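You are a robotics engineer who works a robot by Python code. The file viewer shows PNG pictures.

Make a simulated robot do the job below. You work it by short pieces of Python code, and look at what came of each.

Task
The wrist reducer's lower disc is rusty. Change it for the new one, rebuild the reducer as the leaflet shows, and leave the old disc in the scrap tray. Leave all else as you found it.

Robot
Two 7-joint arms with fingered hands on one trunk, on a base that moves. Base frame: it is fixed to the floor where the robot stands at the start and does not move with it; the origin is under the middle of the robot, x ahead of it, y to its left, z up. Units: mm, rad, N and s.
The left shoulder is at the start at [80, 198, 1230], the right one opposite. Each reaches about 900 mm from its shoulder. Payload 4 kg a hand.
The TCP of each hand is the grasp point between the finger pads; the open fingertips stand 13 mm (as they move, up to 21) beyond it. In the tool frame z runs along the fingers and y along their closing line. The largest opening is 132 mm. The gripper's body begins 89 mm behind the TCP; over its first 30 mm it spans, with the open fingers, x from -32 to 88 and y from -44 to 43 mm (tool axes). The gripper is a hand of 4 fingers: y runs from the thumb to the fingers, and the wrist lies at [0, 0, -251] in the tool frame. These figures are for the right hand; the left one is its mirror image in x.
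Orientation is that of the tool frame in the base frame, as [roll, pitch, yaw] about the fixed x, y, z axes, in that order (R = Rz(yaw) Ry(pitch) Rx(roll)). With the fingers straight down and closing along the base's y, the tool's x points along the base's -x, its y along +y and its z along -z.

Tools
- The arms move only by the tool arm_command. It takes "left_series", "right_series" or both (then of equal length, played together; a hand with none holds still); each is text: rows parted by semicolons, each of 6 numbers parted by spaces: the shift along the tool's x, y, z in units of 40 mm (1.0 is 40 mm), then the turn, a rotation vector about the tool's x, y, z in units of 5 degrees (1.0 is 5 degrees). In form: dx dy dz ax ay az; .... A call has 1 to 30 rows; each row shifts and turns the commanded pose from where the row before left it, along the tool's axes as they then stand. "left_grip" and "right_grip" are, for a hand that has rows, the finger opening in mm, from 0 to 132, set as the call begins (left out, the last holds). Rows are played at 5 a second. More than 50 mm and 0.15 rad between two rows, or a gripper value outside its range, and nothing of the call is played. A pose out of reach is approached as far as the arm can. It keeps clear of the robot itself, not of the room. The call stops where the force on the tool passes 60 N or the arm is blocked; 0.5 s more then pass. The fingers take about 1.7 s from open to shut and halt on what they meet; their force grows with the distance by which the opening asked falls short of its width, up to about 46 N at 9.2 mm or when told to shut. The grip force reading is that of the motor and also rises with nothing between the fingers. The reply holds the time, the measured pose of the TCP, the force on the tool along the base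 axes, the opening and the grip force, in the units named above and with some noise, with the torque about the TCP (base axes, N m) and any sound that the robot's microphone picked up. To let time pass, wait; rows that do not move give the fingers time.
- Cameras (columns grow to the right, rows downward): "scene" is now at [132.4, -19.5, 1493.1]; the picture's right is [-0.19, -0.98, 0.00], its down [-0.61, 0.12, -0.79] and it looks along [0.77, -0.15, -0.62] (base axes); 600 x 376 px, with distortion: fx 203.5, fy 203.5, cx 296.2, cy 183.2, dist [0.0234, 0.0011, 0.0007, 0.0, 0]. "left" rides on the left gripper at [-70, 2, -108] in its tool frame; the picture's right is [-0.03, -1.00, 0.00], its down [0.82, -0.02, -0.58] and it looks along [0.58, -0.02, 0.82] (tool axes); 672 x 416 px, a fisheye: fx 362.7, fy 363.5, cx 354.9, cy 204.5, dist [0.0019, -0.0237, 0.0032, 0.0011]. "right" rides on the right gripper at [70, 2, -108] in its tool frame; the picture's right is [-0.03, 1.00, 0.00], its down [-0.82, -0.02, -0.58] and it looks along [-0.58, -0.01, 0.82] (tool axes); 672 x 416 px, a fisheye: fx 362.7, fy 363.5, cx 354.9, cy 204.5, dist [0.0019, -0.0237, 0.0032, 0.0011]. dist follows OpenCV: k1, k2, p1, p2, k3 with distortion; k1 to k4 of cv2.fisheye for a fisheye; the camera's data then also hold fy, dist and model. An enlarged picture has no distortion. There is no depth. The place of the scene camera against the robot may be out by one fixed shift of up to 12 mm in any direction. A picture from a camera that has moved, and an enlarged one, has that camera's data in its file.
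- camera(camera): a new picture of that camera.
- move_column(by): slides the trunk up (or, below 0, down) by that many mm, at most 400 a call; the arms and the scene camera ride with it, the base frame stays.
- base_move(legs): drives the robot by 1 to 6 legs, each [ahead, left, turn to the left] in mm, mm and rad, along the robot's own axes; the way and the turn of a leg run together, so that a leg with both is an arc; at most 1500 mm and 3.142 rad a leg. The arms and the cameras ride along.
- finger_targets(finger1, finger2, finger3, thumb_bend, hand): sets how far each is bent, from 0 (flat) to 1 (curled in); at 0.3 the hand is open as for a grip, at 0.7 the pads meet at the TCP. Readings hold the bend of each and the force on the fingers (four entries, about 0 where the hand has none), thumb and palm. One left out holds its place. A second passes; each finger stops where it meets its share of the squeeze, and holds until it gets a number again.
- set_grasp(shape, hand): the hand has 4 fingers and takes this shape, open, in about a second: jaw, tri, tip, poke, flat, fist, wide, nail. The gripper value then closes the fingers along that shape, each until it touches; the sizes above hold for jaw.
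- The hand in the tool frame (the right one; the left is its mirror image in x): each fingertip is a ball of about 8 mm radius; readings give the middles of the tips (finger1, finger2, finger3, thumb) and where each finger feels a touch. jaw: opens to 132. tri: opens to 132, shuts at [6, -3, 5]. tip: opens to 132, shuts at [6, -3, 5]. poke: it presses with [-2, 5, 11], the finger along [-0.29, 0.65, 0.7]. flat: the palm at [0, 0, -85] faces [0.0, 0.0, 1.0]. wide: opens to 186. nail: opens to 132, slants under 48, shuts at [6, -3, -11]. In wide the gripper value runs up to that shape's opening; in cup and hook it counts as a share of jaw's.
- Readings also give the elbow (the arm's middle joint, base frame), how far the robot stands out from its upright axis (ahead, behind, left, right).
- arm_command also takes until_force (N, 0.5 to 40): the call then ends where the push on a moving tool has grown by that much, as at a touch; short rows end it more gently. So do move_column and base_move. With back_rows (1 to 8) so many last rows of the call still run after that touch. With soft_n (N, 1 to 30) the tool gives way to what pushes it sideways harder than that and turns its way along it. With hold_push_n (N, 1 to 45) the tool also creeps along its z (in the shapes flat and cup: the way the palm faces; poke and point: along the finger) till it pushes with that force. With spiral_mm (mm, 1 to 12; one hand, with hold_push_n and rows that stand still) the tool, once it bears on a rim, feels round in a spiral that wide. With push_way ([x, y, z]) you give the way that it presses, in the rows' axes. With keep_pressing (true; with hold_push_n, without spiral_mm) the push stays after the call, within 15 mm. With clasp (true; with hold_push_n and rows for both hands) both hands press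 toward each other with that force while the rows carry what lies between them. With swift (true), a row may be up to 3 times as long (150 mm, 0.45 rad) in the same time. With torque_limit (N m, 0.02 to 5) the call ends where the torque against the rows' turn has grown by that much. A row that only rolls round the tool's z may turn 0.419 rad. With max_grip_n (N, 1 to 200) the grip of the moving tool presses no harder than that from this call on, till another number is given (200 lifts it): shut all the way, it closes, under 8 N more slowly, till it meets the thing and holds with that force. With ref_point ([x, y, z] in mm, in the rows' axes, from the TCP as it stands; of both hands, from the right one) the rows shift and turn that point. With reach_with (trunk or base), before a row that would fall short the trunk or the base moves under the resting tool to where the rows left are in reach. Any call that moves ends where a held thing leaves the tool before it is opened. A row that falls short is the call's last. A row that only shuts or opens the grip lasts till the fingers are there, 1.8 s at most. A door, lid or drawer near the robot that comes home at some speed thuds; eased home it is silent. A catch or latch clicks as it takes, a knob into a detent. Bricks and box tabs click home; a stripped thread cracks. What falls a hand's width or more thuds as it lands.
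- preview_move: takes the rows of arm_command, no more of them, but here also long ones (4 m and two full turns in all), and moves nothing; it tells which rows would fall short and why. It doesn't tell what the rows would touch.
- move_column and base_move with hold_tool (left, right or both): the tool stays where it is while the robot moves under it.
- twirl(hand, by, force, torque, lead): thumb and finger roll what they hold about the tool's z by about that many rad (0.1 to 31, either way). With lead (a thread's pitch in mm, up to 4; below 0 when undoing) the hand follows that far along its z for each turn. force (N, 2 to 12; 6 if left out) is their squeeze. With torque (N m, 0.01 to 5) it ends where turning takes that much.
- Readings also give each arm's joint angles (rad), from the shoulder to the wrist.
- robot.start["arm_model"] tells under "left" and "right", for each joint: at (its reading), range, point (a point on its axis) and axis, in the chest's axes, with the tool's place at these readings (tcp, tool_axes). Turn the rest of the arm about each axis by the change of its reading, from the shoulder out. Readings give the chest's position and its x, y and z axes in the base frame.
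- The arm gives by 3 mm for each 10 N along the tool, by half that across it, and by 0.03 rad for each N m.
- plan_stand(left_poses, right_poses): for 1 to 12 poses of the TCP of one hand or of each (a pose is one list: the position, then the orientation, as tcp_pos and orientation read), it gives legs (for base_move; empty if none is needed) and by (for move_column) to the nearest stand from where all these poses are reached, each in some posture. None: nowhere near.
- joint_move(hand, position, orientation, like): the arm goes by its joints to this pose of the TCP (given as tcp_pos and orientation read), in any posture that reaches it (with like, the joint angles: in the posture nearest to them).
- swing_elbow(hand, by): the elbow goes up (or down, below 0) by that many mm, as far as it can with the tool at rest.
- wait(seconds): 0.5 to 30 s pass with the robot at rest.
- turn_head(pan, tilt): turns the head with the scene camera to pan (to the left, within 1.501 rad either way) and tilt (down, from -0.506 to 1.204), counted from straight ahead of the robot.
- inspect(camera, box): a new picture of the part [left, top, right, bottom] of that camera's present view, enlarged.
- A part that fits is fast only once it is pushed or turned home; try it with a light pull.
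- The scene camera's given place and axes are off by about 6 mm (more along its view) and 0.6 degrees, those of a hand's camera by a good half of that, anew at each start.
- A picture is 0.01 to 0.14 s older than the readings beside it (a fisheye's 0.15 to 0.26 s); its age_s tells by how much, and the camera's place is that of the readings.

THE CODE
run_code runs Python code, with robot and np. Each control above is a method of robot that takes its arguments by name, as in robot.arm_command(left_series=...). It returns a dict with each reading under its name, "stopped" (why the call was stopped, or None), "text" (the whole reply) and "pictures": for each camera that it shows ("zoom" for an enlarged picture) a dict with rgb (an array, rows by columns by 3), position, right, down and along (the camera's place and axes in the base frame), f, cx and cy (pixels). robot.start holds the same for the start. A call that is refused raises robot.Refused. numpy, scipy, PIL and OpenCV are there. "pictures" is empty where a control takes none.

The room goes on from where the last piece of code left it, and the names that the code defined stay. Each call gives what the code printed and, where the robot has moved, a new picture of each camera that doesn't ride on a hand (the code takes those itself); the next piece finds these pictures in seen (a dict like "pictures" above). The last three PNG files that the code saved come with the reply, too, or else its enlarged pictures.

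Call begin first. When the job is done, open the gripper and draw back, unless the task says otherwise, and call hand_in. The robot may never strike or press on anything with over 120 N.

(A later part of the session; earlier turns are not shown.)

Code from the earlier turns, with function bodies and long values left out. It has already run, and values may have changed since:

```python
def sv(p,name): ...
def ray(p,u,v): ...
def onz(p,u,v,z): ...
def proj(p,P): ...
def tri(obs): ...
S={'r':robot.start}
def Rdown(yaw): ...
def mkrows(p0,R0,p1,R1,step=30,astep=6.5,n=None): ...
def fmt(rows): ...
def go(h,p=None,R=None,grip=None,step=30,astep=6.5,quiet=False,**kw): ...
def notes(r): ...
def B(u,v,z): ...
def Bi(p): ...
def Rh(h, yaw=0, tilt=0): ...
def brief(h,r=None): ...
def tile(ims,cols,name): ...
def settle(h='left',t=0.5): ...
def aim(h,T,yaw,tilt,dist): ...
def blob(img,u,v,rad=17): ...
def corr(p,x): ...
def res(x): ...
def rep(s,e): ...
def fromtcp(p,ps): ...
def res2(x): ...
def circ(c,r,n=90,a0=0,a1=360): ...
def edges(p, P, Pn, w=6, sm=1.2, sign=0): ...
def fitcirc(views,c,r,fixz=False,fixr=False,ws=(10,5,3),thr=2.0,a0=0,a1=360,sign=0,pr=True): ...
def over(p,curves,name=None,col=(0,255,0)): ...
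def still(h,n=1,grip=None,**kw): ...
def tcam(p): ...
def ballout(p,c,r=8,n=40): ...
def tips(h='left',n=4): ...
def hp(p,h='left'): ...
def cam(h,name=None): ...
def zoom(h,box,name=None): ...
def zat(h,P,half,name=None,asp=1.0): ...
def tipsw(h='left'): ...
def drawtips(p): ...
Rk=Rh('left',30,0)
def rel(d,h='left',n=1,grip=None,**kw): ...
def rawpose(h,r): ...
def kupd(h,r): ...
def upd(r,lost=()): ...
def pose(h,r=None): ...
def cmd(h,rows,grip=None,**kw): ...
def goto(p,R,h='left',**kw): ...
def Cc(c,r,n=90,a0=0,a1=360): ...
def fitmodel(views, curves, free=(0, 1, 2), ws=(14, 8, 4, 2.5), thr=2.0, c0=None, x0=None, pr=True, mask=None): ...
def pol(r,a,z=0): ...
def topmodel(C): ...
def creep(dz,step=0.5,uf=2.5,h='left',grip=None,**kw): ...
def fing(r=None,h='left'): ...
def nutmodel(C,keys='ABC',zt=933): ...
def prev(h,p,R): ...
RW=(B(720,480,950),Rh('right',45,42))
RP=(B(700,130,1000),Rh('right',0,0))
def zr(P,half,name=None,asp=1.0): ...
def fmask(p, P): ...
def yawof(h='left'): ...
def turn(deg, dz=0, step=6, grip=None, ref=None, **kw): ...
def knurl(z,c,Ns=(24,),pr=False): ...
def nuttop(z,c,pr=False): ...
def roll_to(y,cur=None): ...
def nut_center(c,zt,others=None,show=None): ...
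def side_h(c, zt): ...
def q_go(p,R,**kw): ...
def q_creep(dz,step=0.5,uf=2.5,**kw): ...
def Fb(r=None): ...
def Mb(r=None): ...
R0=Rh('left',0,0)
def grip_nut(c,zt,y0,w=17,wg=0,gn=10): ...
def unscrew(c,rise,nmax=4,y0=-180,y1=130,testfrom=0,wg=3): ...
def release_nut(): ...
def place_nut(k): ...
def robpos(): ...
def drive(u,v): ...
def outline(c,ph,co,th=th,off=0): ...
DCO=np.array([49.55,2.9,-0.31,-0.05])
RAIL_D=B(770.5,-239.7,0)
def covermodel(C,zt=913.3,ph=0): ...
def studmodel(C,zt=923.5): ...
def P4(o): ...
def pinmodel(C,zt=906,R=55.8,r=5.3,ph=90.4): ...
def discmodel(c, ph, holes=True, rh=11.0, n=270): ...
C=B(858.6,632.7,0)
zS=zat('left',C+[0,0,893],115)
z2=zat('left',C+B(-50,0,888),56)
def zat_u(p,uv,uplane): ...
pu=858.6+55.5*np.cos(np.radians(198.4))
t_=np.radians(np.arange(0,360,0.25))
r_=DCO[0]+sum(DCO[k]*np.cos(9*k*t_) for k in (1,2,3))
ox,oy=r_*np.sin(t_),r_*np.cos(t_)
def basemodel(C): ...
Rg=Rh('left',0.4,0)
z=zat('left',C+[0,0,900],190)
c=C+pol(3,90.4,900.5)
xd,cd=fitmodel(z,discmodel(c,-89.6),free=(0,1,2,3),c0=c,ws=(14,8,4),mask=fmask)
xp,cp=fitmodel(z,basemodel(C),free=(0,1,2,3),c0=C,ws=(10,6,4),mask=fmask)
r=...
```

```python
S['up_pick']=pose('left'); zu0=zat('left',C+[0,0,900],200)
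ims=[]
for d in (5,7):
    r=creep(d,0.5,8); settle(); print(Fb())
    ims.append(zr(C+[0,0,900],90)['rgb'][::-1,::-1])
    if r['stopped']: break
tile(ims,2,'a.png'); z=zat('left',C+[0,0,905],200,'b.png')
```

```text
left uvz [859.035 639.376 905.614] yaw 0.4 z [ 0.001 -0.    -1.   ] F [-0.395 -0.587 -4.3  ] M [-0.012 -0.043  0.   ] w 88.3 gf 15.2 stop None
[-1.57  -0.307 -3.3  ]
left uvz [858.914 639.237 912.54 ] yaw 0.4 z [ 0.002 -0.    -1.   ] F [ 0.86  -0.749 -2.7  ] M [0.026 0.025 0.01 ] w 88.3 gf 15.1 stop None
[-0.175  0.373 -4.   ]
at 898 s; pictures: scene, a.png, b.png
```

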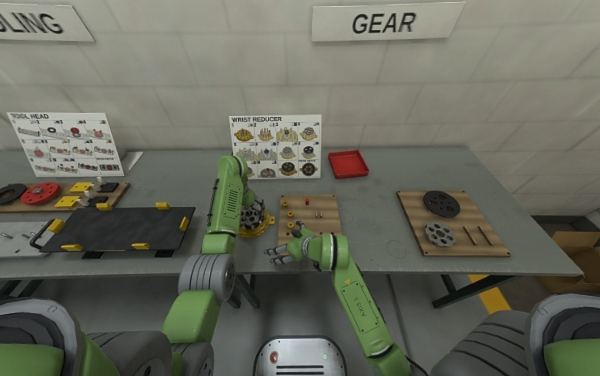

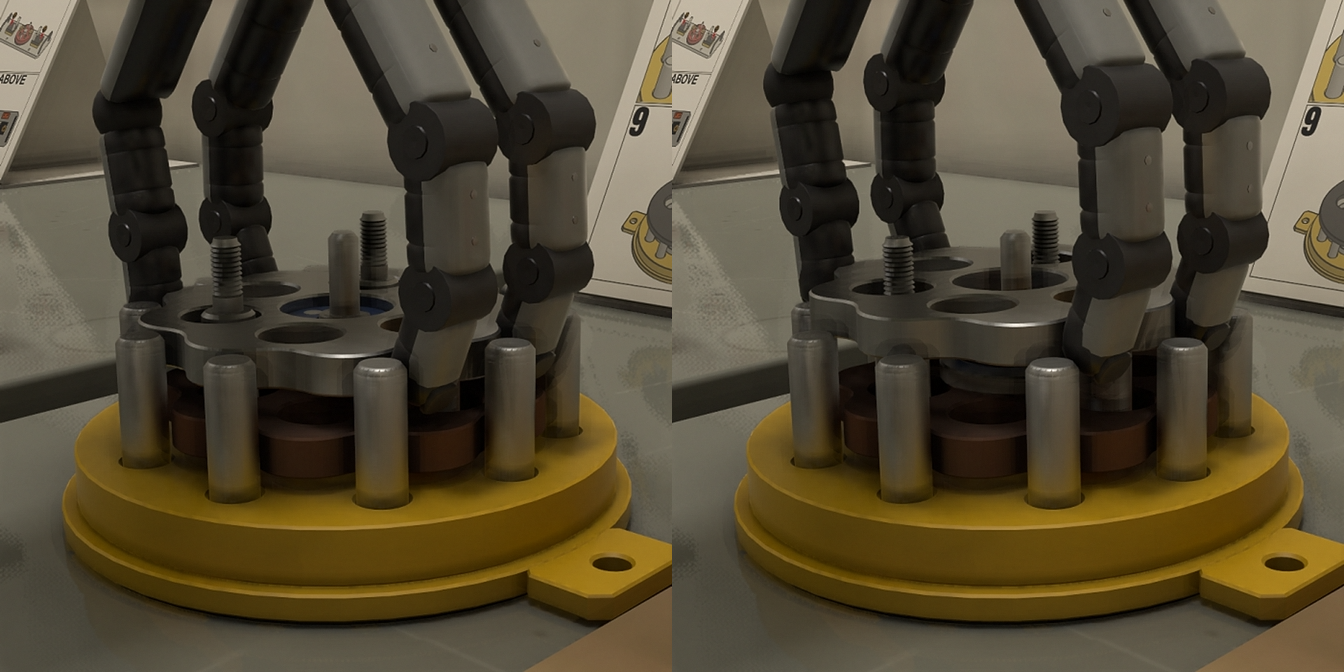

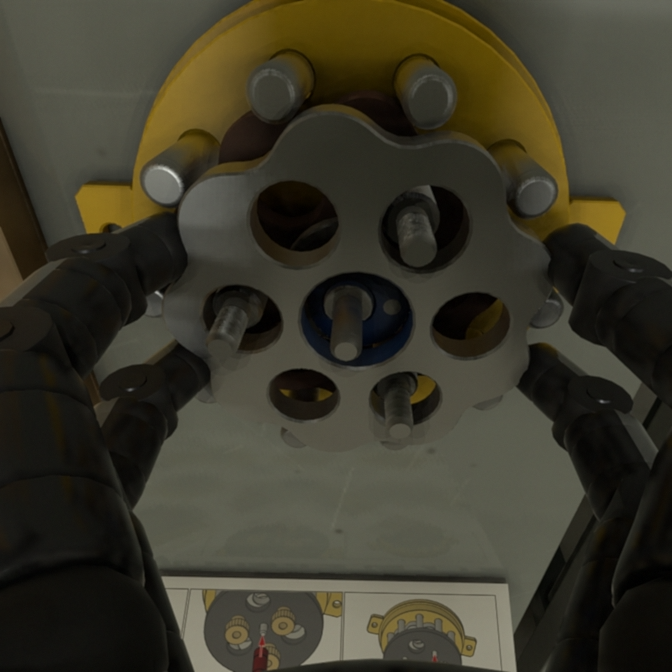

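```python
REF={'up12':z}
r=creep(8,1,6); settle(); REF['up20']=zat('left',C+[0,0,905],200)
r=creep(20,2,6); settle(); z=REF['up40']=zat('left',C+[0,0,925],200)
tp,tR=pose('left'); c=tp+B(0,-2.9,-0.5); xd,cd=fitmodel(z,discmodel(c,-89.6),free=(0,1,2,3),c0=c,ws=(14,8,4),mask=fmask); print('disc in tool',tR.T@(c+B(*xd[:3])-tp))
over(z,[k[::2] for k in cd],'a.png')
goto(B(800,633,985),Rg,step=15); goto(*RP,h='right')
drive(297,-330); fing()
goto(RAIL_D+B(0,2.9,975),Rg,step=20); goto(RAIL_D+B(0,2.9,915),Rg,step=15)
pl=cam('left','c.png')
```

```text
left uvz [858.977 639.412 920.551] yaw 0.4 z [ 0.002 -0.    -1.   ] F [-0.041 -0.314 -3.7  ] M [0.01  0.002 0.01 ] w 88.3 gf 14.6 stop None
left uvz [858.823 639.326 940.541] yaw 0.4 z [ 0.002 -0.    -1.   ] F [-0.646  0.179 -4.4  ] M [-0.008 -0.012  0.02 ] w 88.2 gf 15.0 stop None
fit [ 1.17 -0.51 -1.78 -0.22  0.    0.  ] n 485 of 570 med 0.77
disc in tool [1.143 3.414 2.283]
left uvz [800.122 633.564 984.931] yaw 0.4 z [-0.002 -0.    -1.   ] F [ 0.534  0.919 -3.7  ] M [ 0.    0.   -0.01] w 88.2 gf 14.8 stop None
right uvz [ 700.32   132.228 1000.913] yaw 0.1 z [ 0.001 -0.003 -1.   ] F [ 0.036 -0.706  0.7  ] M [-0.01  -0.002 -0.01 ] w 131.8 gf 0.1 stop None
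robot [ 300.597 -337.409    0.008] None
left uvz [ 801.183 -144.69   986.15 ] yaw 0.8 z [-0.005  0.003 -1.   ] F [-1.159 -0.328 -4.8  ] M [ 0.029  0.006 -0.02 ] w 88.2 gf 14.8 stop None
  tips [[-17.6, 51.0, 6.4], [17.6, 51.9, 6.2], [17.9, -51.1, 6.3], [-17.8, -50.5, 6.1]] ff [11.9, 12.3, 12.6, 0.1, 11.3, 0.1] ['left_touch: [[-17.6, 46.8, 6.3], [16.7, 46.5, 5.9], [17.9, -46.6, 6.3], [-16.8, -45.8, 6.4]]']
left uvz [ 770.459 -237.173  974.265] yaw 0.4 z [-0.002 -0.    -1.   ] F [ 0.783 -0.356 -3.5  ] M [-0.002  0.01   0.03 ] w 88.2 gf 15.4 stop None
left uvz [ 770.109 -237.148  915.262] yaw 0.4 z [ 0.001 -0.001 -1.   ] F [ 0.51  -0.002 -4.2  ] M [0.02  0.004 0.   ] w 88.2 gf 15.0 stop None
at 920 s; pictures: scene, a.png, c.png
```

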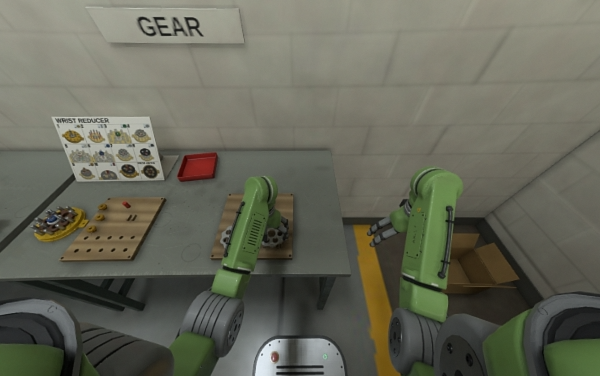

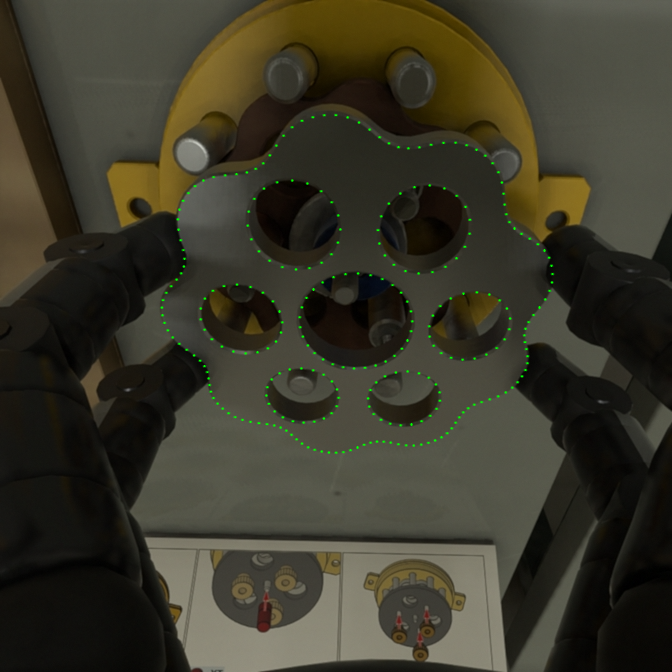

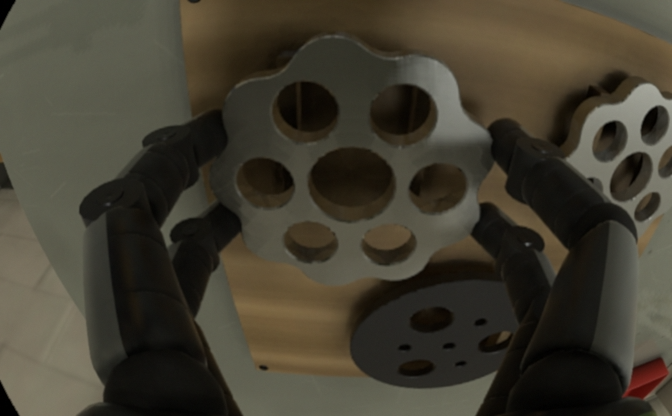

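```python
r=creep(-17,2,3)
if not r['stopped']: r=creep(-12,0.5,4.5)
S['up_place']=pose('left')
still('left',4,104); settle(); fing(); brief('left')
r=creep(30,3,4)
z=zat('left',RAIL_D+[0,0,890],190)
c=RAIL_D+[0,0,890.3]; xd,cd=fitmodel(z,discmodel(c,-89.6),free=(0,1,2,3),c0=c,ws=(14,8,4),mask=fmask); over(z,[k[::2] for k in cd],'a.png')
Du=c+B(*xd[:3]); Du_ph=-89.6+xd[3]
goto(B(790,-145,990),R0)
drive(297,445)
goto(C+B(-10,0,965),R0)
z=zat('left',C+[0,0,895],150,'b.png')
```

```text
left uvz [ 770.539 -236.795  897.804] yaw 0.4 z [ 0.001 -0.001 -1.   ] F [-0.081 -0.627 -3.9  ] M [-0.022  0.006  0.   ] w 88.2 gf 14.9 stop None
left uvz [ 771.388 -236.537  892.576] yaw 0.4 z [ 0.002 -0.002 -1.   ] F [ 0.625 -0.591 -3.5  ] M [ 0.022  0.045 -0.02 ] w 87.6 gf 15.3 stop stopped in row 15 (left hand): the force on the tool changed by as much as was asked; the commanded pose now lies on the row's line, as far along as the tool got
    ["stopped in row 15 (left hand): the force on the tool changed by as much as was asked; the commanded pose now lies on the row's line, as far along as the tool got"]
  tips [[-17.8, 59.8, 4.9], [17.5, 60.0, 4.4], [17.7, -59.8, 5.9], [-18.4, -61.7, 5.8]] ff [0.0, 0.0, 0.0, 0.0, 0.0, 0.1] []
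left uvz [ 771.24  -237.074  892.438] yaw 0.4 z [ 0.002 -0.003 -1.   ] F [-0.666  0.277  0.   ] M [0.047 0.019 0.   ] w 103.7 gf 0.1 stop None
left uvz [ 770.744 -236.911  922.497] yaw 0.4 z [ 0.003 -0.003 -1.   ] F [ 0.218  0.45  -0.2  ] M [-0.018 -0.014 -0.02 ] w 103.7 gf 0.0 stop None
fit [ 0.19 -0.01  2.02 -0.18  0.    0.  ] n 559 of 570 med 0.91
left uvz [ 789.689 -144.811  990.799] yaw -0.1 z [ 0.004  0.001 -1.   ] F [ 0.175 -0.373  0.6  ] M [-0.014  0.018 -0.03 ] w 103.7 gf 0.1 stop None
robot [301.061 441.747  -0.005] None
left uvz [792.704 636.892 990.25 ] yaw -0.5 z [ 0.006  0.004 -1.   ] F [ 0.019 -0.098  0.3  ] M [ 0.012 -0.008  0.02 ] w 103.7 gf 0.1 stop None
left uvz [848.464 632.651 965.374] yaw -0.1 z [-0.001  0.    -1.   ] F [-0.134  0.687 -0.3  ] M [ 0.033 -0.014 -0.03 ] w 103.7 gf 0.0 stop None
at 939 s; pictures: scene, a.png, b.png
```

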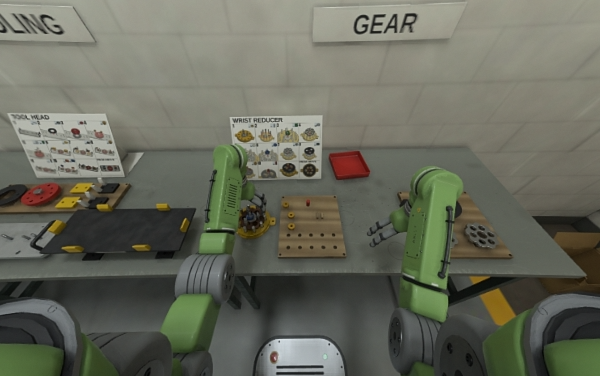

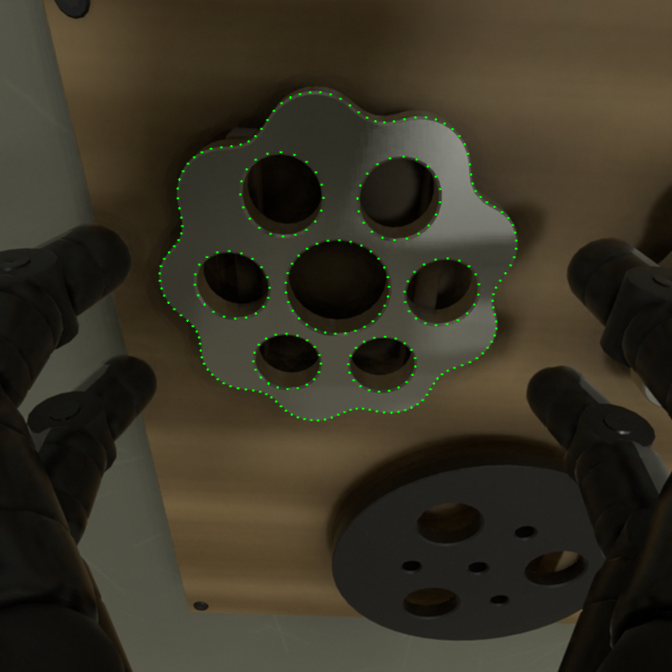

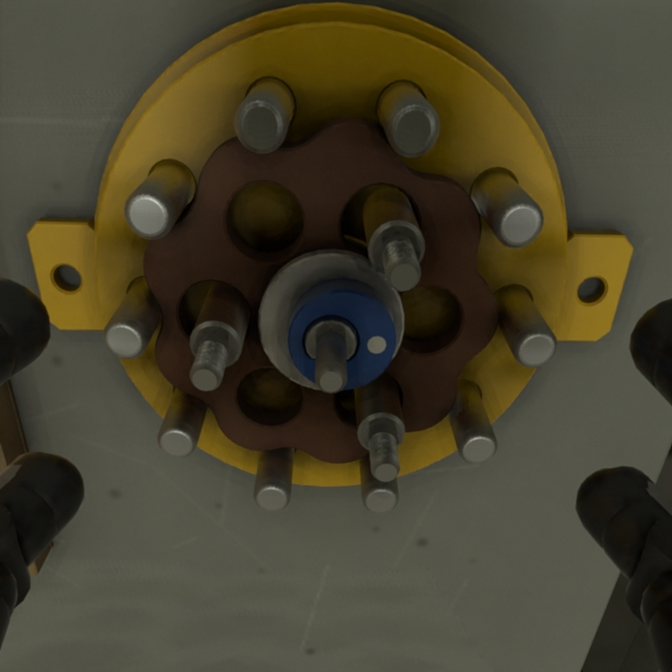

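```python
c=C+pol(3,-89.6,886); xd,cd=fitmodel(z,discmodel(c,90.4)[:1],free=(0,1,2,3),c0=c,ws=(14,8,4),mask=fmask,thr=1.5)
cc,rc=fitcirc([z],C+pol(3,90.4,901.3),14.5,fixz=True,ws=(8,4,3))
cw,rw=fitcirc([z],C+[0,0,891],20.5,fixz=True,ws=(8,4,3))
cdot,rd=fitcirc([z],C+pol(12.6,90.4,901.3),2.5,fixz=True,ws=(8,4,3))
over(z,[k[::2] for k in cd]+[circ(cc,rc,50),circ(cw,rw,60)],'a.png')
goto(*RW,h='right')
goto(C+[0,0,965]-Rk@[18,0,0],Rk,grip=40,max_grip_n=12); S['yaw']=30
r=upd(robot.finger_targets(finger1=0,thumb_bend=0,hand='left')); settle(); settle(); fing(); print(S['r']['left_bend'])
for b in (0.6,0.58):
    r=upd(robot.finger_targets(finger2=b,finger3=b,hand='left')); settle(); fing()
zr(C+[0,0,892],56,'b.png'); cam('right','c.png');
```

```text
fit [-0.39 -0.71 -1.    0.03  0.    0.  ] n 241 of 270 med 0.51
circle [858.25 634.97 901.3 ] r 14.76 n 105 med 0.25
circle [857.79 632.11 891.  ] r 21.13 n 117 med 1.01
circle [858.71 644.46 901.3 ] r 2.59 n 120 med 0.23
right uvz [720.493 478.2   950.274] yaw 45.0 z [ 0.471  0.469 -0.747] F [1.101 0.623 0.5  ] M [ 0.026  0.025 -0.04 ] w 131.8 gf 0.0 stop None
left uvz [843.491 623.94  965.067] yaw 30.1 z [-0.001  0.001 -1.   ] F [-0.173  0.883  0.4  ] M [-0.045  0.022  0.01 ] w 38.4 gf 0.0 stop None
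  tips [[-18.0, 78.1, -0.7], [18.2, 28.0, 5.3], [17.3, -26.9, 5.2], [-18.6, -82.6, -1.0]] ff [0.1, 0.0, 0.1, 0.0, 0.0, 0.0] []
[0.27, 0.58, 0.58, 0.35]
  tips [[-18.6, 91.5, -5.9], [17.7, 24.5, 5.0], [17.5, -23.8, 4.8], [-18.5, -100.4, -10.0]] ff [0.0, 0.0, 0.1, 0.0, 0.1, 0.1] []
  tips [[-18.5, 102.2, -12.1], [18.0, 29.8, 4.8], [17.4, -28.7, 4.8], [-17.7, -103.3, -12.9]] ff [0.0, 0.1, 0.0, 0.0, 0.0, 0.0] []
at 950 s; pictures: scene, a.png, b.png, c.png
```

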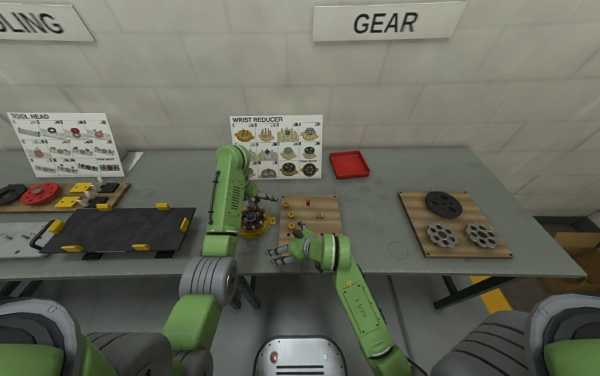

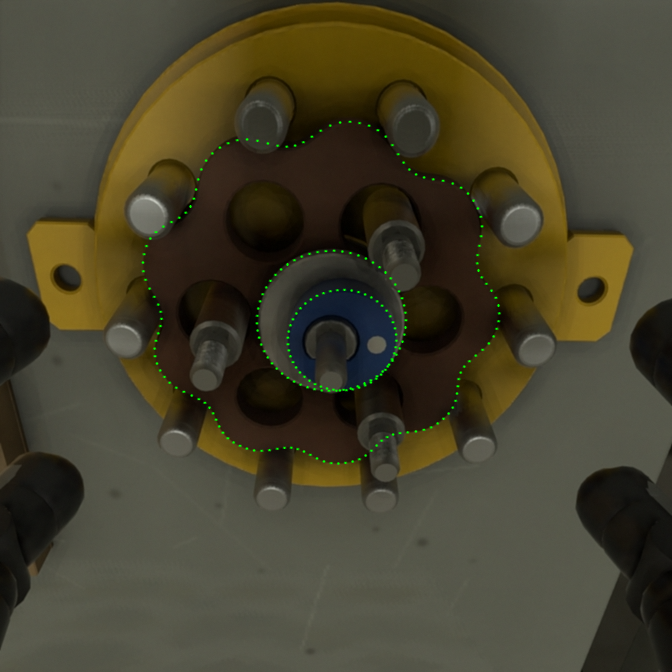

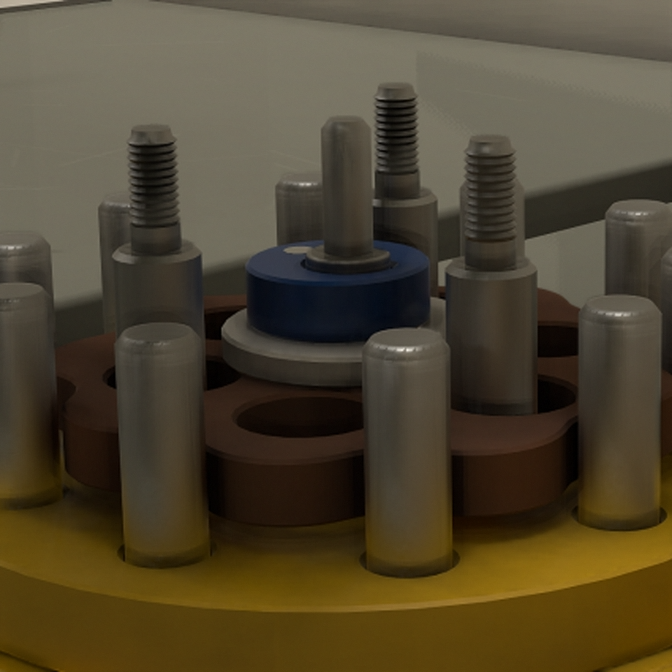

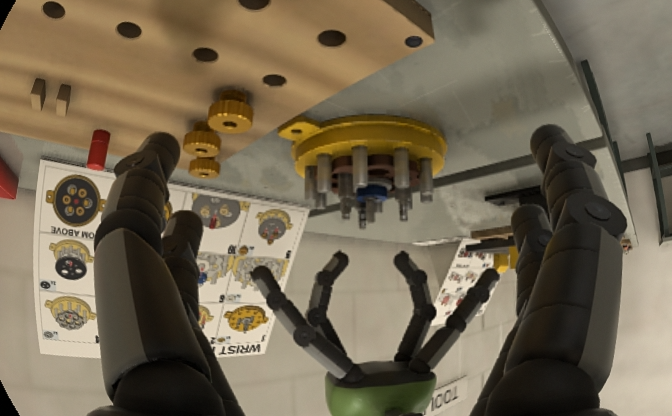

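```python
def ft(**kw):
    r=upd(robot.finger_targets(hand='left',**kw)); settle(); return r
ft(finger2=0.59,finger3=0.59); fing(); print(S['r']['left_bend'])
camc=C+pol(3,90.4)
goto(camc+[0,0,922]-Rk@[18,0,0],Rk,step=15)
z=zat('left',C+[0,0,900],130)
def cammodel(c,ph,zt): return [Cc(c+[0,0,zt],14.7,90),Cc(c+pol(9.6,ph,zt),2.55,24)]
x,cv=fitmodel(z,cammodel(camc,90.4,901.3),free=(0,1),c0=camc,ws=(12,6,3),mask=fmask)
xs,cs_=fitmodel(z,studmodel(C,923.4),free=(0,1,2),c0=C,ws=(12,6,3),mask=fmask)
over(z,[k[::2] for k in cv+cs_]+drawtips(z),'a.png'); fing()
```

```text
tips [[-18.1, 103.3, -13.2], [18.7, 26.2, 5.2], [17.7, -26.3, 5.0], [-17.7, -103.3, -12.9]] ff [0.0, 0.1, 0.0, 0.1, 0.0, 0.0] []
[0.0, 0.59, 0.59, 0.1]
left uvz [843.252 626.605 921.95 ] yaw 30.0 z [ 0.    -0.001 -1.   ] F [ 0.723 -0.572 -0.1  ] M [-0.02  -0.004  0.01 ] w 191.8 gf 0.1 stop None
fit [1.41 0.13 0.   0.   0.   0.  ] n 100 of 114 med 0.83
fit [ 0.95 -0.01  1.4   0.    0.    0.  ] n 90 of 96 med 0.72
  tips [[-18.1, 103.3, -13.2], [18.7, 26.2, 5.2], [17.7, -26.3, 5.0], [-17.7, -103.3, -12.9]] ff [0.0, 0.0, 0.0, 0.1, 0.0, 0.1] []
at 953 s; pictures: scene, a.png
```

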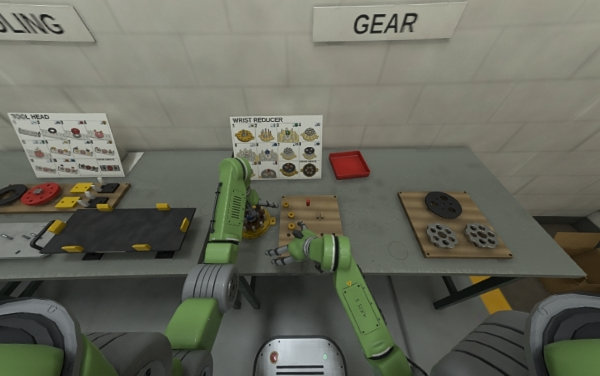

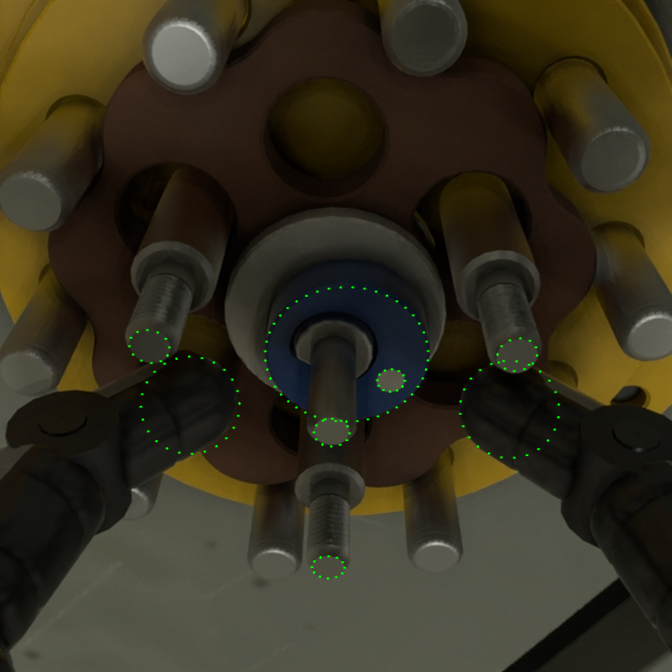

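```python
camc1=camc+B(1.2,0.1,0)
goto(camc1+[0,0,910]-Rk@[18,0,0],Rk,step=6); fing()
ft(finger2=0.603,finger3=0.603); fing()
r=creep(-9,0.5,2.5); fing()
z=zat('left',C+[0,0,900],110,'a.png')
zr(C+[0,0,897],56,'b.png');
```

```text
left uvz [843.861 626.889 909.771] yaw 30.0 z [ 0.001 -0.001 -1.   ] F [-0.51   0.002 -0.6  ] M [ 0.014 -0.018  0.01 ] w 191.9 gf 0.1 stop None
  tips [[-18.1, 103.3, -13.2], [18.7, 26.2, 5.2], [17.7, -26.3, 5.0], [-17.7, -103.3, -12.9]] ff [0.0, 0.1, 0.1, 0.0, 0.1, 0.1] []
  tips [[-18.1, 103.3, -13.2], [17.6, 24.8, 5.9], [18.0, -24.4, 5.1], [-17.7, -103.3, -12.9]] ff [0.1, 0.0, 0.0, 0.0, 0.0, 0.0] []
left uvz [843.463 628.234 904.971] yaw 30.0 z [ 0.002 -0.006 -1.   ] F [-0.433 -0.39   0.   ] M [-0.022  0.006 -0.01 ] w 191.8 gf 0.0 stop stopped in row 14 (left hand): the force on the tool changed by as much as was asked; the commanded pose now lies on the row's line, as far along as the tool got
    ["stopped in row 14 (left hand): the force on the tool changed by as much as was asked; the commanded pose now lies on the row's line, as far along as the tool got"]
  tips [[-18.1, 103.3, -13.2], [17.7, 24.7, 6.2], [18.0, -24.4, 5.1], [-17.7, -103.3, -12.9]] ff [0.0, 0.0, 0.0, 0.0, 0.0, 0.0] []
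at 959 s; pictures: scene, a.png, b.png
```

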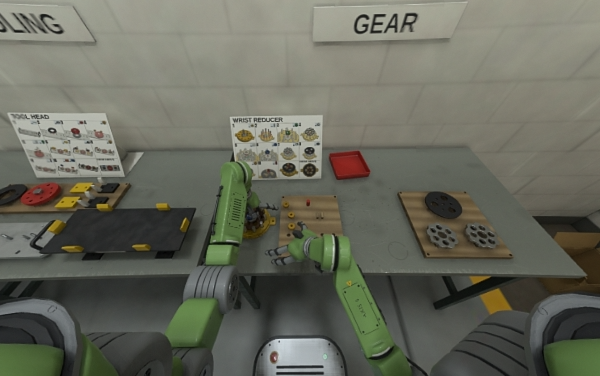

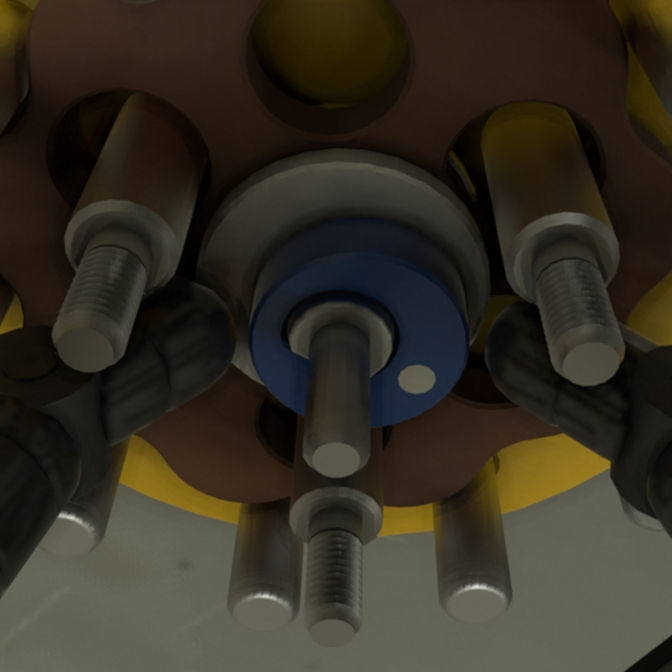

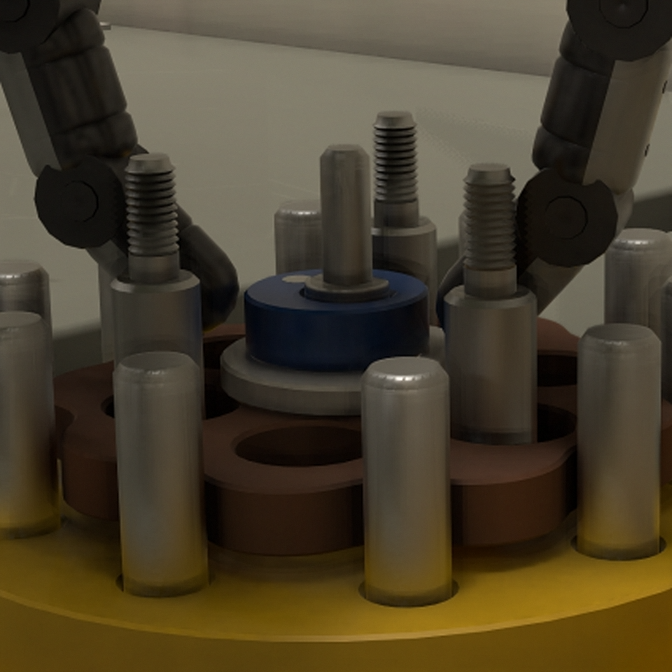

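```python
r=creep(-3,0.25,4); fing()
ft(finger2=0.7,finger3=0.7); brief('left'); fing()
z=zat('left',C+[0,0,900],110,'a.png')
zr(C+[0,0,897],56,'b.png');
```

```text
left uvz [843.608 627.49  903.054] yaw 30.0 z [ 0.002 -0.006 -1.   ] F [-0.687 -0.134  0.3  ] M [-0.016 -0.023 -0.04 ] w 191.8 gf 0.4 stop None
  tips [[-18.1, 103.3, -13.2], [17.7, 24.7, 6.2], [18.0, -24.4, 5.1], [-17.7, -103.3, -12.9]] ff [0.0, 0.3, 0.0, 0.0, 0.0, 0.1] ['left_touch: [-, [18.2, 22.9, 12.5], -, -]']
left uvz [843.285 627.564 904.565] yaw 30.1 z [ 0.003 -0.005 -1.   ] F [-2.155  0.598  4.6  ] M [ 0.127 -0.026  0.02 ] w 191.8 gf 3.9 stop None
  tips [[-18.1, 103.3, -13.2], [18.3, 23.7, 7.2], [18.4, -19.9, 7.5], [-17.7, -103.3, -12.9]] ff [0.1, 2.1, 5.6, 0.1, 0.0, 0.0] ['left_touch: [-, [17.2, 23.7, 16.7], [17.6, -17.0, 13.8], -]']
at 964 s; pictures: scene, a.png, b.png
```

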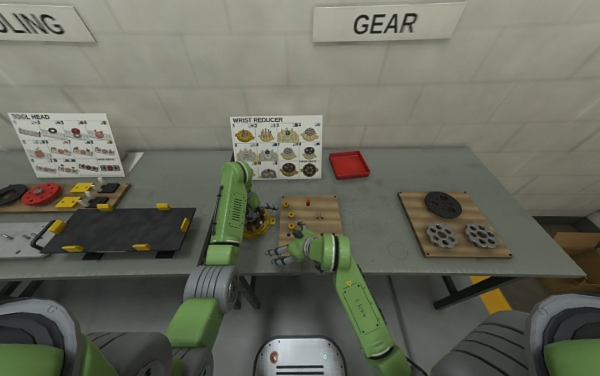

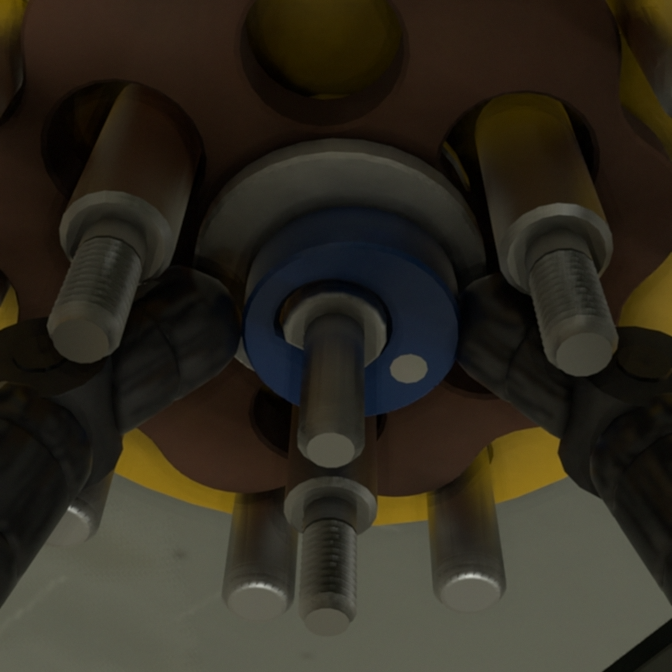

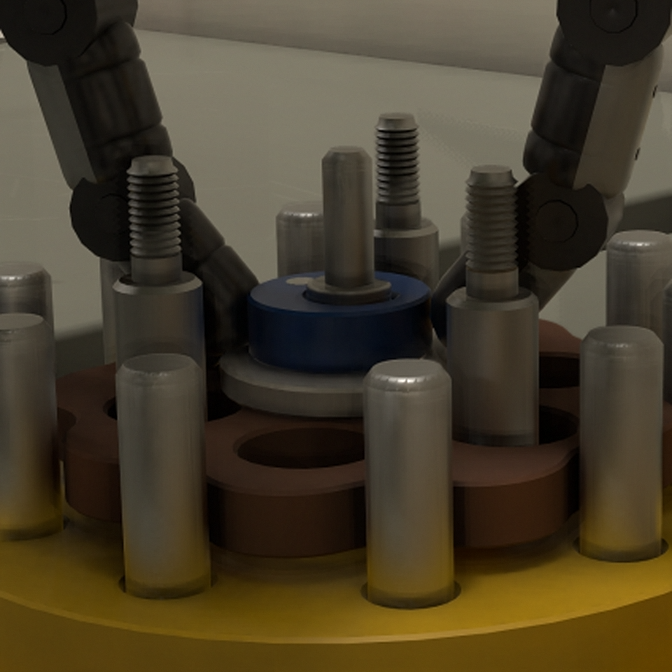

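```python
ft(finger2=0.6,finger3=0.6); fing(); brief('left')
rel((0,0,1.8),n=2); settle()
ft(finger2=0.7,finger3=0.7); settle(); brief('left'); fing()
z=zat('left',C+[0,0,900],110,'a.png')
zr(C+[0,0,897],56,'b.png');
```

```text
tips [[-18.1, 103.3, -13.2], [17.8, 24.3, 4.7], [18.0, -23.4, 8.5], [-17.7, -103.3, -12.9]] ff [0.0, 1.1, 0.0, 0.0, 0.1, 0.0] ['left_touch: [-, [17.6, 23.2, 13.1], -, -]']
left uvz [843.607 627.758 904.694] yaw 30.1 z [ 0.003 -0.005 -1.   ] F [ 0.627 -0.081  1.4  ] M [-0.    -0.051  0.01 ] w 191.8 gf 0.3 stop None
left uvz [843.725 627.928 906.316] yaw 30.1 z [ 0.003 -0.006 -1.   ] F [-0.625  0.591  5.1  ] M [-0.036 -0.078 -0.01 ] w 191.8 gf 4.2 stop None
  tips [[-18.1, 103.3, -13.2], [18.1, 22.8, 9.4], [18.6, -19.0, 8.2], [-17.7, -103.3, -12.9]] ff [0.1, 5.3, 3.3, 0.0, 0.0, 0.0] ['left_touch: [-, [18.0, 23.2, 15.5], [16.1, -17.2, 14.5], -]']
at 969 s; pictures: scene, a.png, b.png
```

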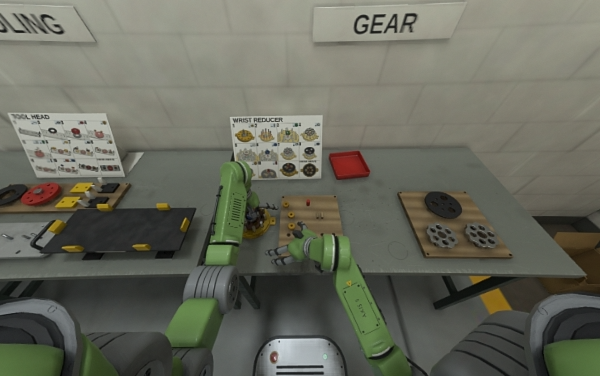

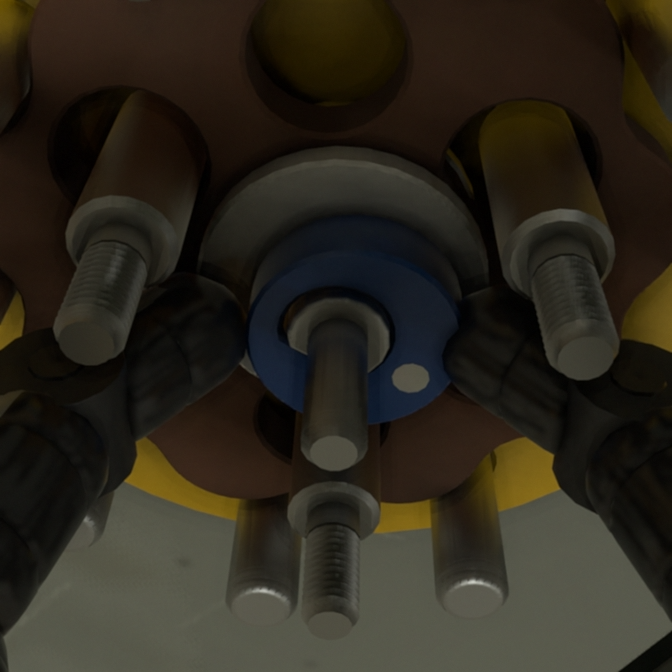

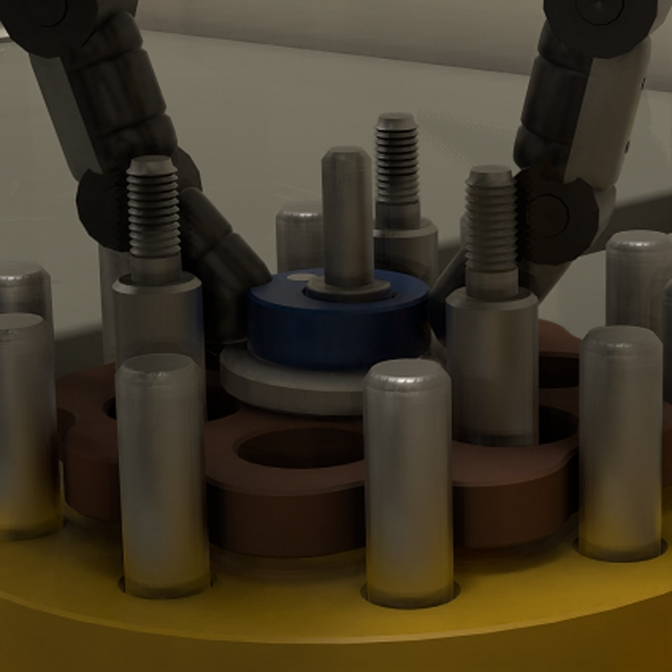

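```python
for i in range(4):
    rel((0,0,0.8),n=2); settle(); brief('left'); fing()
z=zat('left',C+[0,0,900],110,'a.png')
zr(C+[0,0,897],56,'b.png');
```

```text
left uvz [843.862 627.993 907.158] yaw 30.1 z [ 0.004 -0.006 -1.   ] F [-2.08  -0.305  2.4  ] M [-0.051 -0.051  0.01 ] w 191.8 gf 3.5 stop None
  tips [[-18.1, 103.3, -13.2], [17.8, 23.6, 8.9], [18.5, -18.1, 7.8], [-17.7, -103.3, -12.9]] ff [0.0, 4.3, 2.9, 0.1, 0.0, 0.0] ['left_touch: [-, [17.9, 23.0, 16.6], [15.6, -16.7, 12.8], -]']
left uvz [843.862 627.993 907.958] yaw 30.1 z [ 0.004 -0.006 -1.   ] F [0.986 1.212 2.5  ] M [-0.024 -0.035  0.04 ] w 191.8 gf 3.5 stop None
  tips [[-18.1, 103.3, -13.2], [17.8, 23.6, 8.9], [18.5, -18.1, 7.8], [-17.7, -103.3, -12.9]] ff [0.0, 3.9, 3.4, 0.0, 0.0, 0.0] ['left_touch: [-, [17.7, 23.0, 16.2], [17.0, -16.9, 12.8], -]']
left uvz [843.862 627.993 908.758] yaw 30.1 z [ 0.004 -0.006 -1.   ] F [-0.52  2.14  3.4 ] M [-0.03  -0.057  0.01 ] w 191.8 gf 3.8 stop None
  tips [[-18.1, 103.3, -13.2], [17.8, 23.6, 8.9], [18.5, -18.1, 7.8], [-17.7, -103.3, -12.9]] ff [0.0, 4.1, 3.5, 0.0, 0.1, 0.0] ['left_touch: [-, [18.0, 22.8, 15.9], [17.3, -17.3, 13.6], -]']
left uvz [842.682 627.583 908.607] yaw 30.2 z [ 0.004 -0.007 -1.   ] F [-0.623  1.101  1.5  ] M [-0.053 -0.041  0.05 ] w 191.8 gf 3.2 stop None
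  tips [[-18.1, 103.3, -13.2], [17.8, 22.5, 9.5], [18.2, -18.4, 8.7], [-17.7, -103.3, -12.9]] ff [0.0, 3.4, 3.5, 0.1, 0.1, 0.1] ['left_touch: [-, [17.9, 23.3, 17.5], [16.6, -16.3, 11.5], -]']
at 973 s; pictures: scene, a.png, b.png
```

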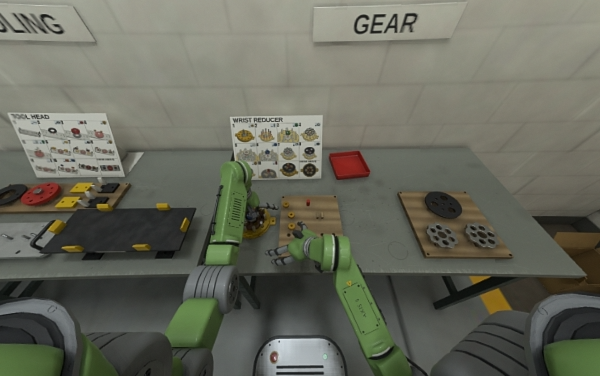

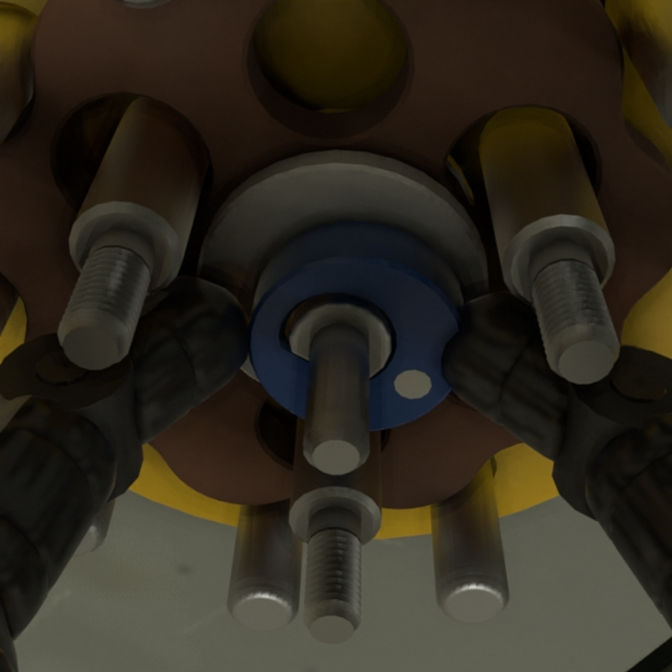

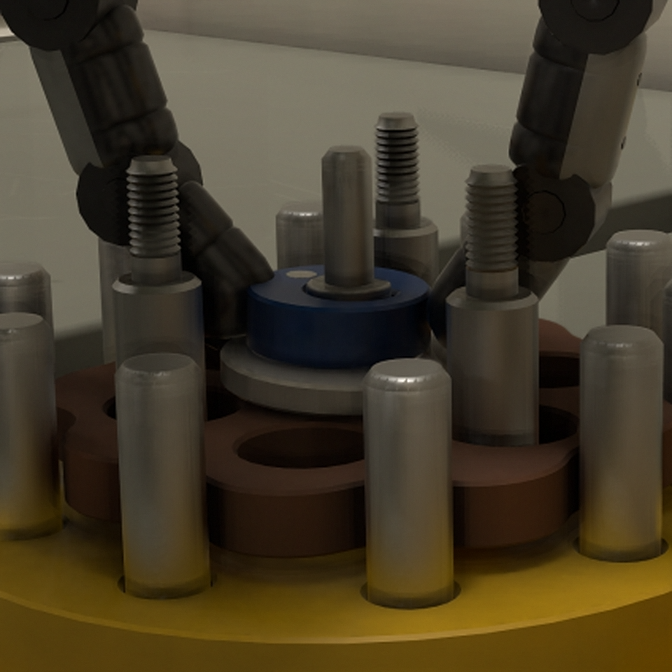

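```python
ft(finger2=0.575,finger3=0.575); fing()
r=creep(45,3,4); 
still('left',3,40); settle(); fing()
Ru=Rh('left',-89.6,0)   # camera looks from the left, between posts B and C
goto(C+[0,0,965]-Ru@[18,0,0],Ru); S['yaw']=-89.6
ft(finger1=0,thumb_bend=0); upd(robot.wait(seconds=3)); ft(finger2=0.585,finger3=0.585); fing()
goto(C+pol(-0.7,90.4,930)-Ru@[18,0,0],Ru,step=15)
z=zat('left',C+[0,0,900],130)
x,cv=fitmodel(z,cammodel(camc,90.4,901),free=(0,1),c0=camc,ws=(12,6,3),mask=fmask)
xs,cs_=fitmodel(z,studmodel(C,923.4),free=(0,1,2),c0=C,ws=(12,6,3),mask=fmask)
over(z,[k[::2] for k in cv+cs_]+drawtips(z),'a.png'); fing()
zr(C+[0,0,905],70,'b.png');
```

```text
tips [[-18.1, 103.3, -13.2], [17.4, 30.2, 5.6], [18.0, -28.9, 5.3], [-17.7, -103.3, -12.9]] ff [0.0, 0.0, 0.1, 0.1, 0.0, 0.0] []
left uvz [842.643 626.832 952.668] yaw 30.2 z [ 0.002 -0.007 -1.   ] F [-0.567  0.297  0.5  ] M [0.018 0.014 0.02 ] w 191.7 gf 0.0 stop None
  tips [[-17.0, 32.1, 5.2], [18.2, 27.4, 4.9], [18.1, -28.3, 4.7], [-18.1, -30.6, 5.5]] ff [0.0, 0.0, 0.1, 0.1, 0.0, 0.0] []
left uvz [860.349 651.387 965.357] yaw -89.7 z [ 0.001 -0.002 -1.   ] F [-0.277 -0.666 -0.3  ] M [-0.012  0.008  0.01 ] w 39.4 gf 0.0 stop None
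  tips [[-18.7, 97.9, -9.1], [18.2, 27.4, 4.9], [18.1, -28.3, 4.7], [-18.0, -100.5, -10.4]] ff [0.0, 0.0, 0.1, 0.0, 0.1, 0.0] []
left uvz [857.731 649.934 930.031] yaw -89.6 z [-0.001  0.003 -1.   ] F [-0.783  0.356 -0.2  ] M [-0.002  0.01  -0.02 ] w 189.8 gf 0.1 stop None
fit [0.14 0.85 0.   0.   0.   0.  ] n 103 of 114 med 0.27
fit [-0.06  0.08  0.32  0.    0.    0.  ] n 84 of 96 med 0.74
  tips [[-18.6, 102.7, -13.1], [18.2, 27.4, 4.9], [18.1, -28.3, 4.7], [-18.0, -103.1, -12.0]] ff [0.1, 0.1, 0.0, 0.1, 0.0, 0.1] []
at 993 s; pictures: scene, a.png, b.png
```

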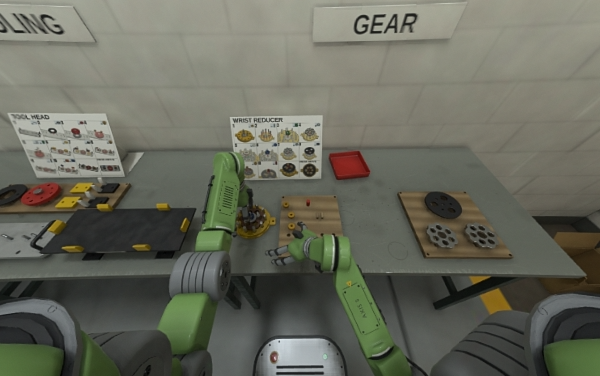

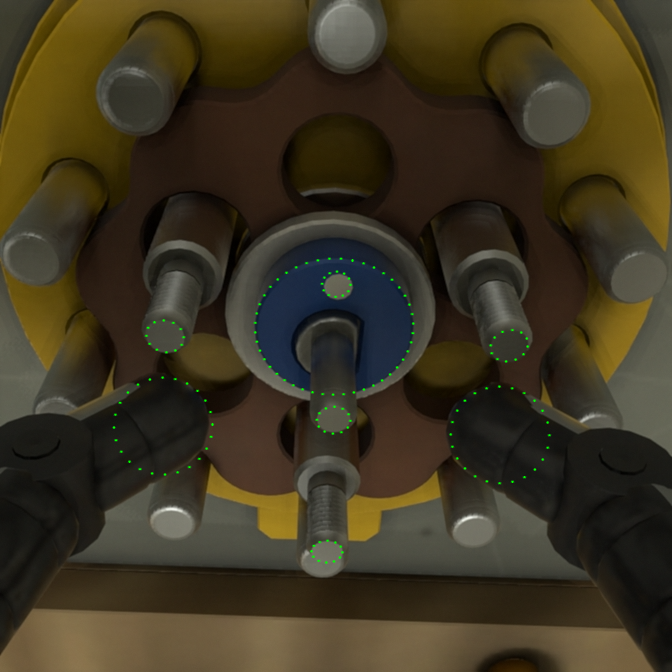

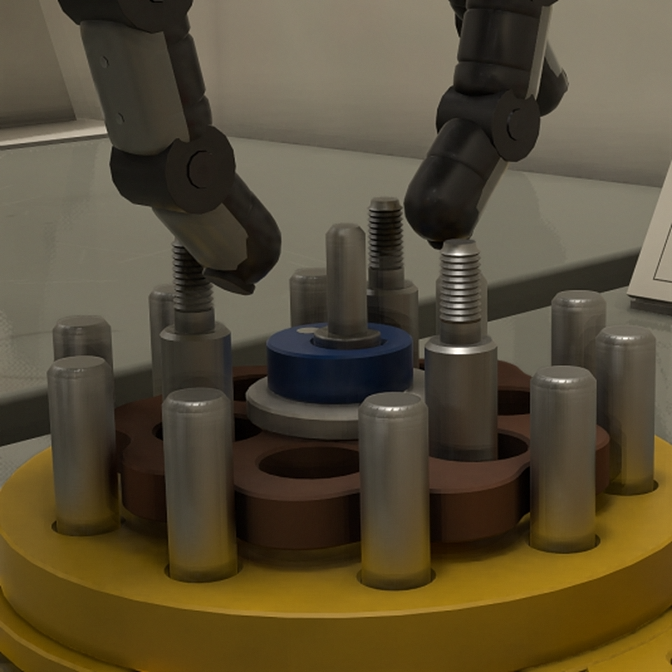

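```python
goto(C+pol(-0.5,90.4,916)+B(0.1,0.3,0)-Ru@[18,0,0],Ru,step=7)
r=creep(-11.8,0.6,2.5); fing()
for b in (0.60,0.615,0.63):
    ft(finger2=b,finger3=b); print(b,Fb()); fing()
z=zat('left',C+[0,0,900],110,'a.png')
zr(C+[0,0,897],56,'b.png');
```

```text
left uvz [859.019 650.844 915.666] yaw -89.6 z [-0.     0.002 -1.   ] F [-0.783  0.356 -0.2  ] M [ 0.043 -0.012  0.03 ] w 189.8 gf 0.0 stop None
left uvz [858.938 651.037 903.996] yaw -89.5 z [ 0.     0.002 -1.   ] F [-0.529  0.1   -0.1  ] M [ 0.004  0.031 -0.03 ] w 189.8 gf 0.0 stop None
  tips [[-18.6, 102.7, -13.1], [18.2, 27.4, 4.9], [18.1, -28.3, 4.7], [-18.0, -103.1, -12.0]] ff [0.0, 0.1, 0.0, 0.0, 0.1, 0.1] []
0.6 [ 0.393  0.077 -0.2  ]
  tips [[-18.6, 102.7, -13.1], [18.0, 24.7, 5.9], [18.3, -24.7, 4.2], [-18.0, -103.1, -12.0]] ff [0.1, 0.0, 0.1, 0.0, 0.0, 0.1] []
0.615 [-0.273  0.354  0.4  ]
  tips [[-18.6, 102.7, -13.1], [17.8, 23.5, 5.0], [18.3, -23.0, 4.6], [-18.0, -103.1, -12.0]] ff [0.0, 0.0, 0.1, 0.0, 0.1, 0.0] []
0.63 [-0.525  1.12   2.1  ]
  tips [[-18.6, 102.7, -13.1], [18.5, 21.7, 5.9], [17.9, -22.6, 5.2], [-18.3, -101.2, -10.6]] ff [0.0, 4.7, 4.1, 0.0, 0.1, 0.1] ['left_touch: [-, [19.1, 19.8, 13.3], [18.0, -19.3, 12.1], -]']
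at 1003 s; pictures: scene, a.png, b.png
```

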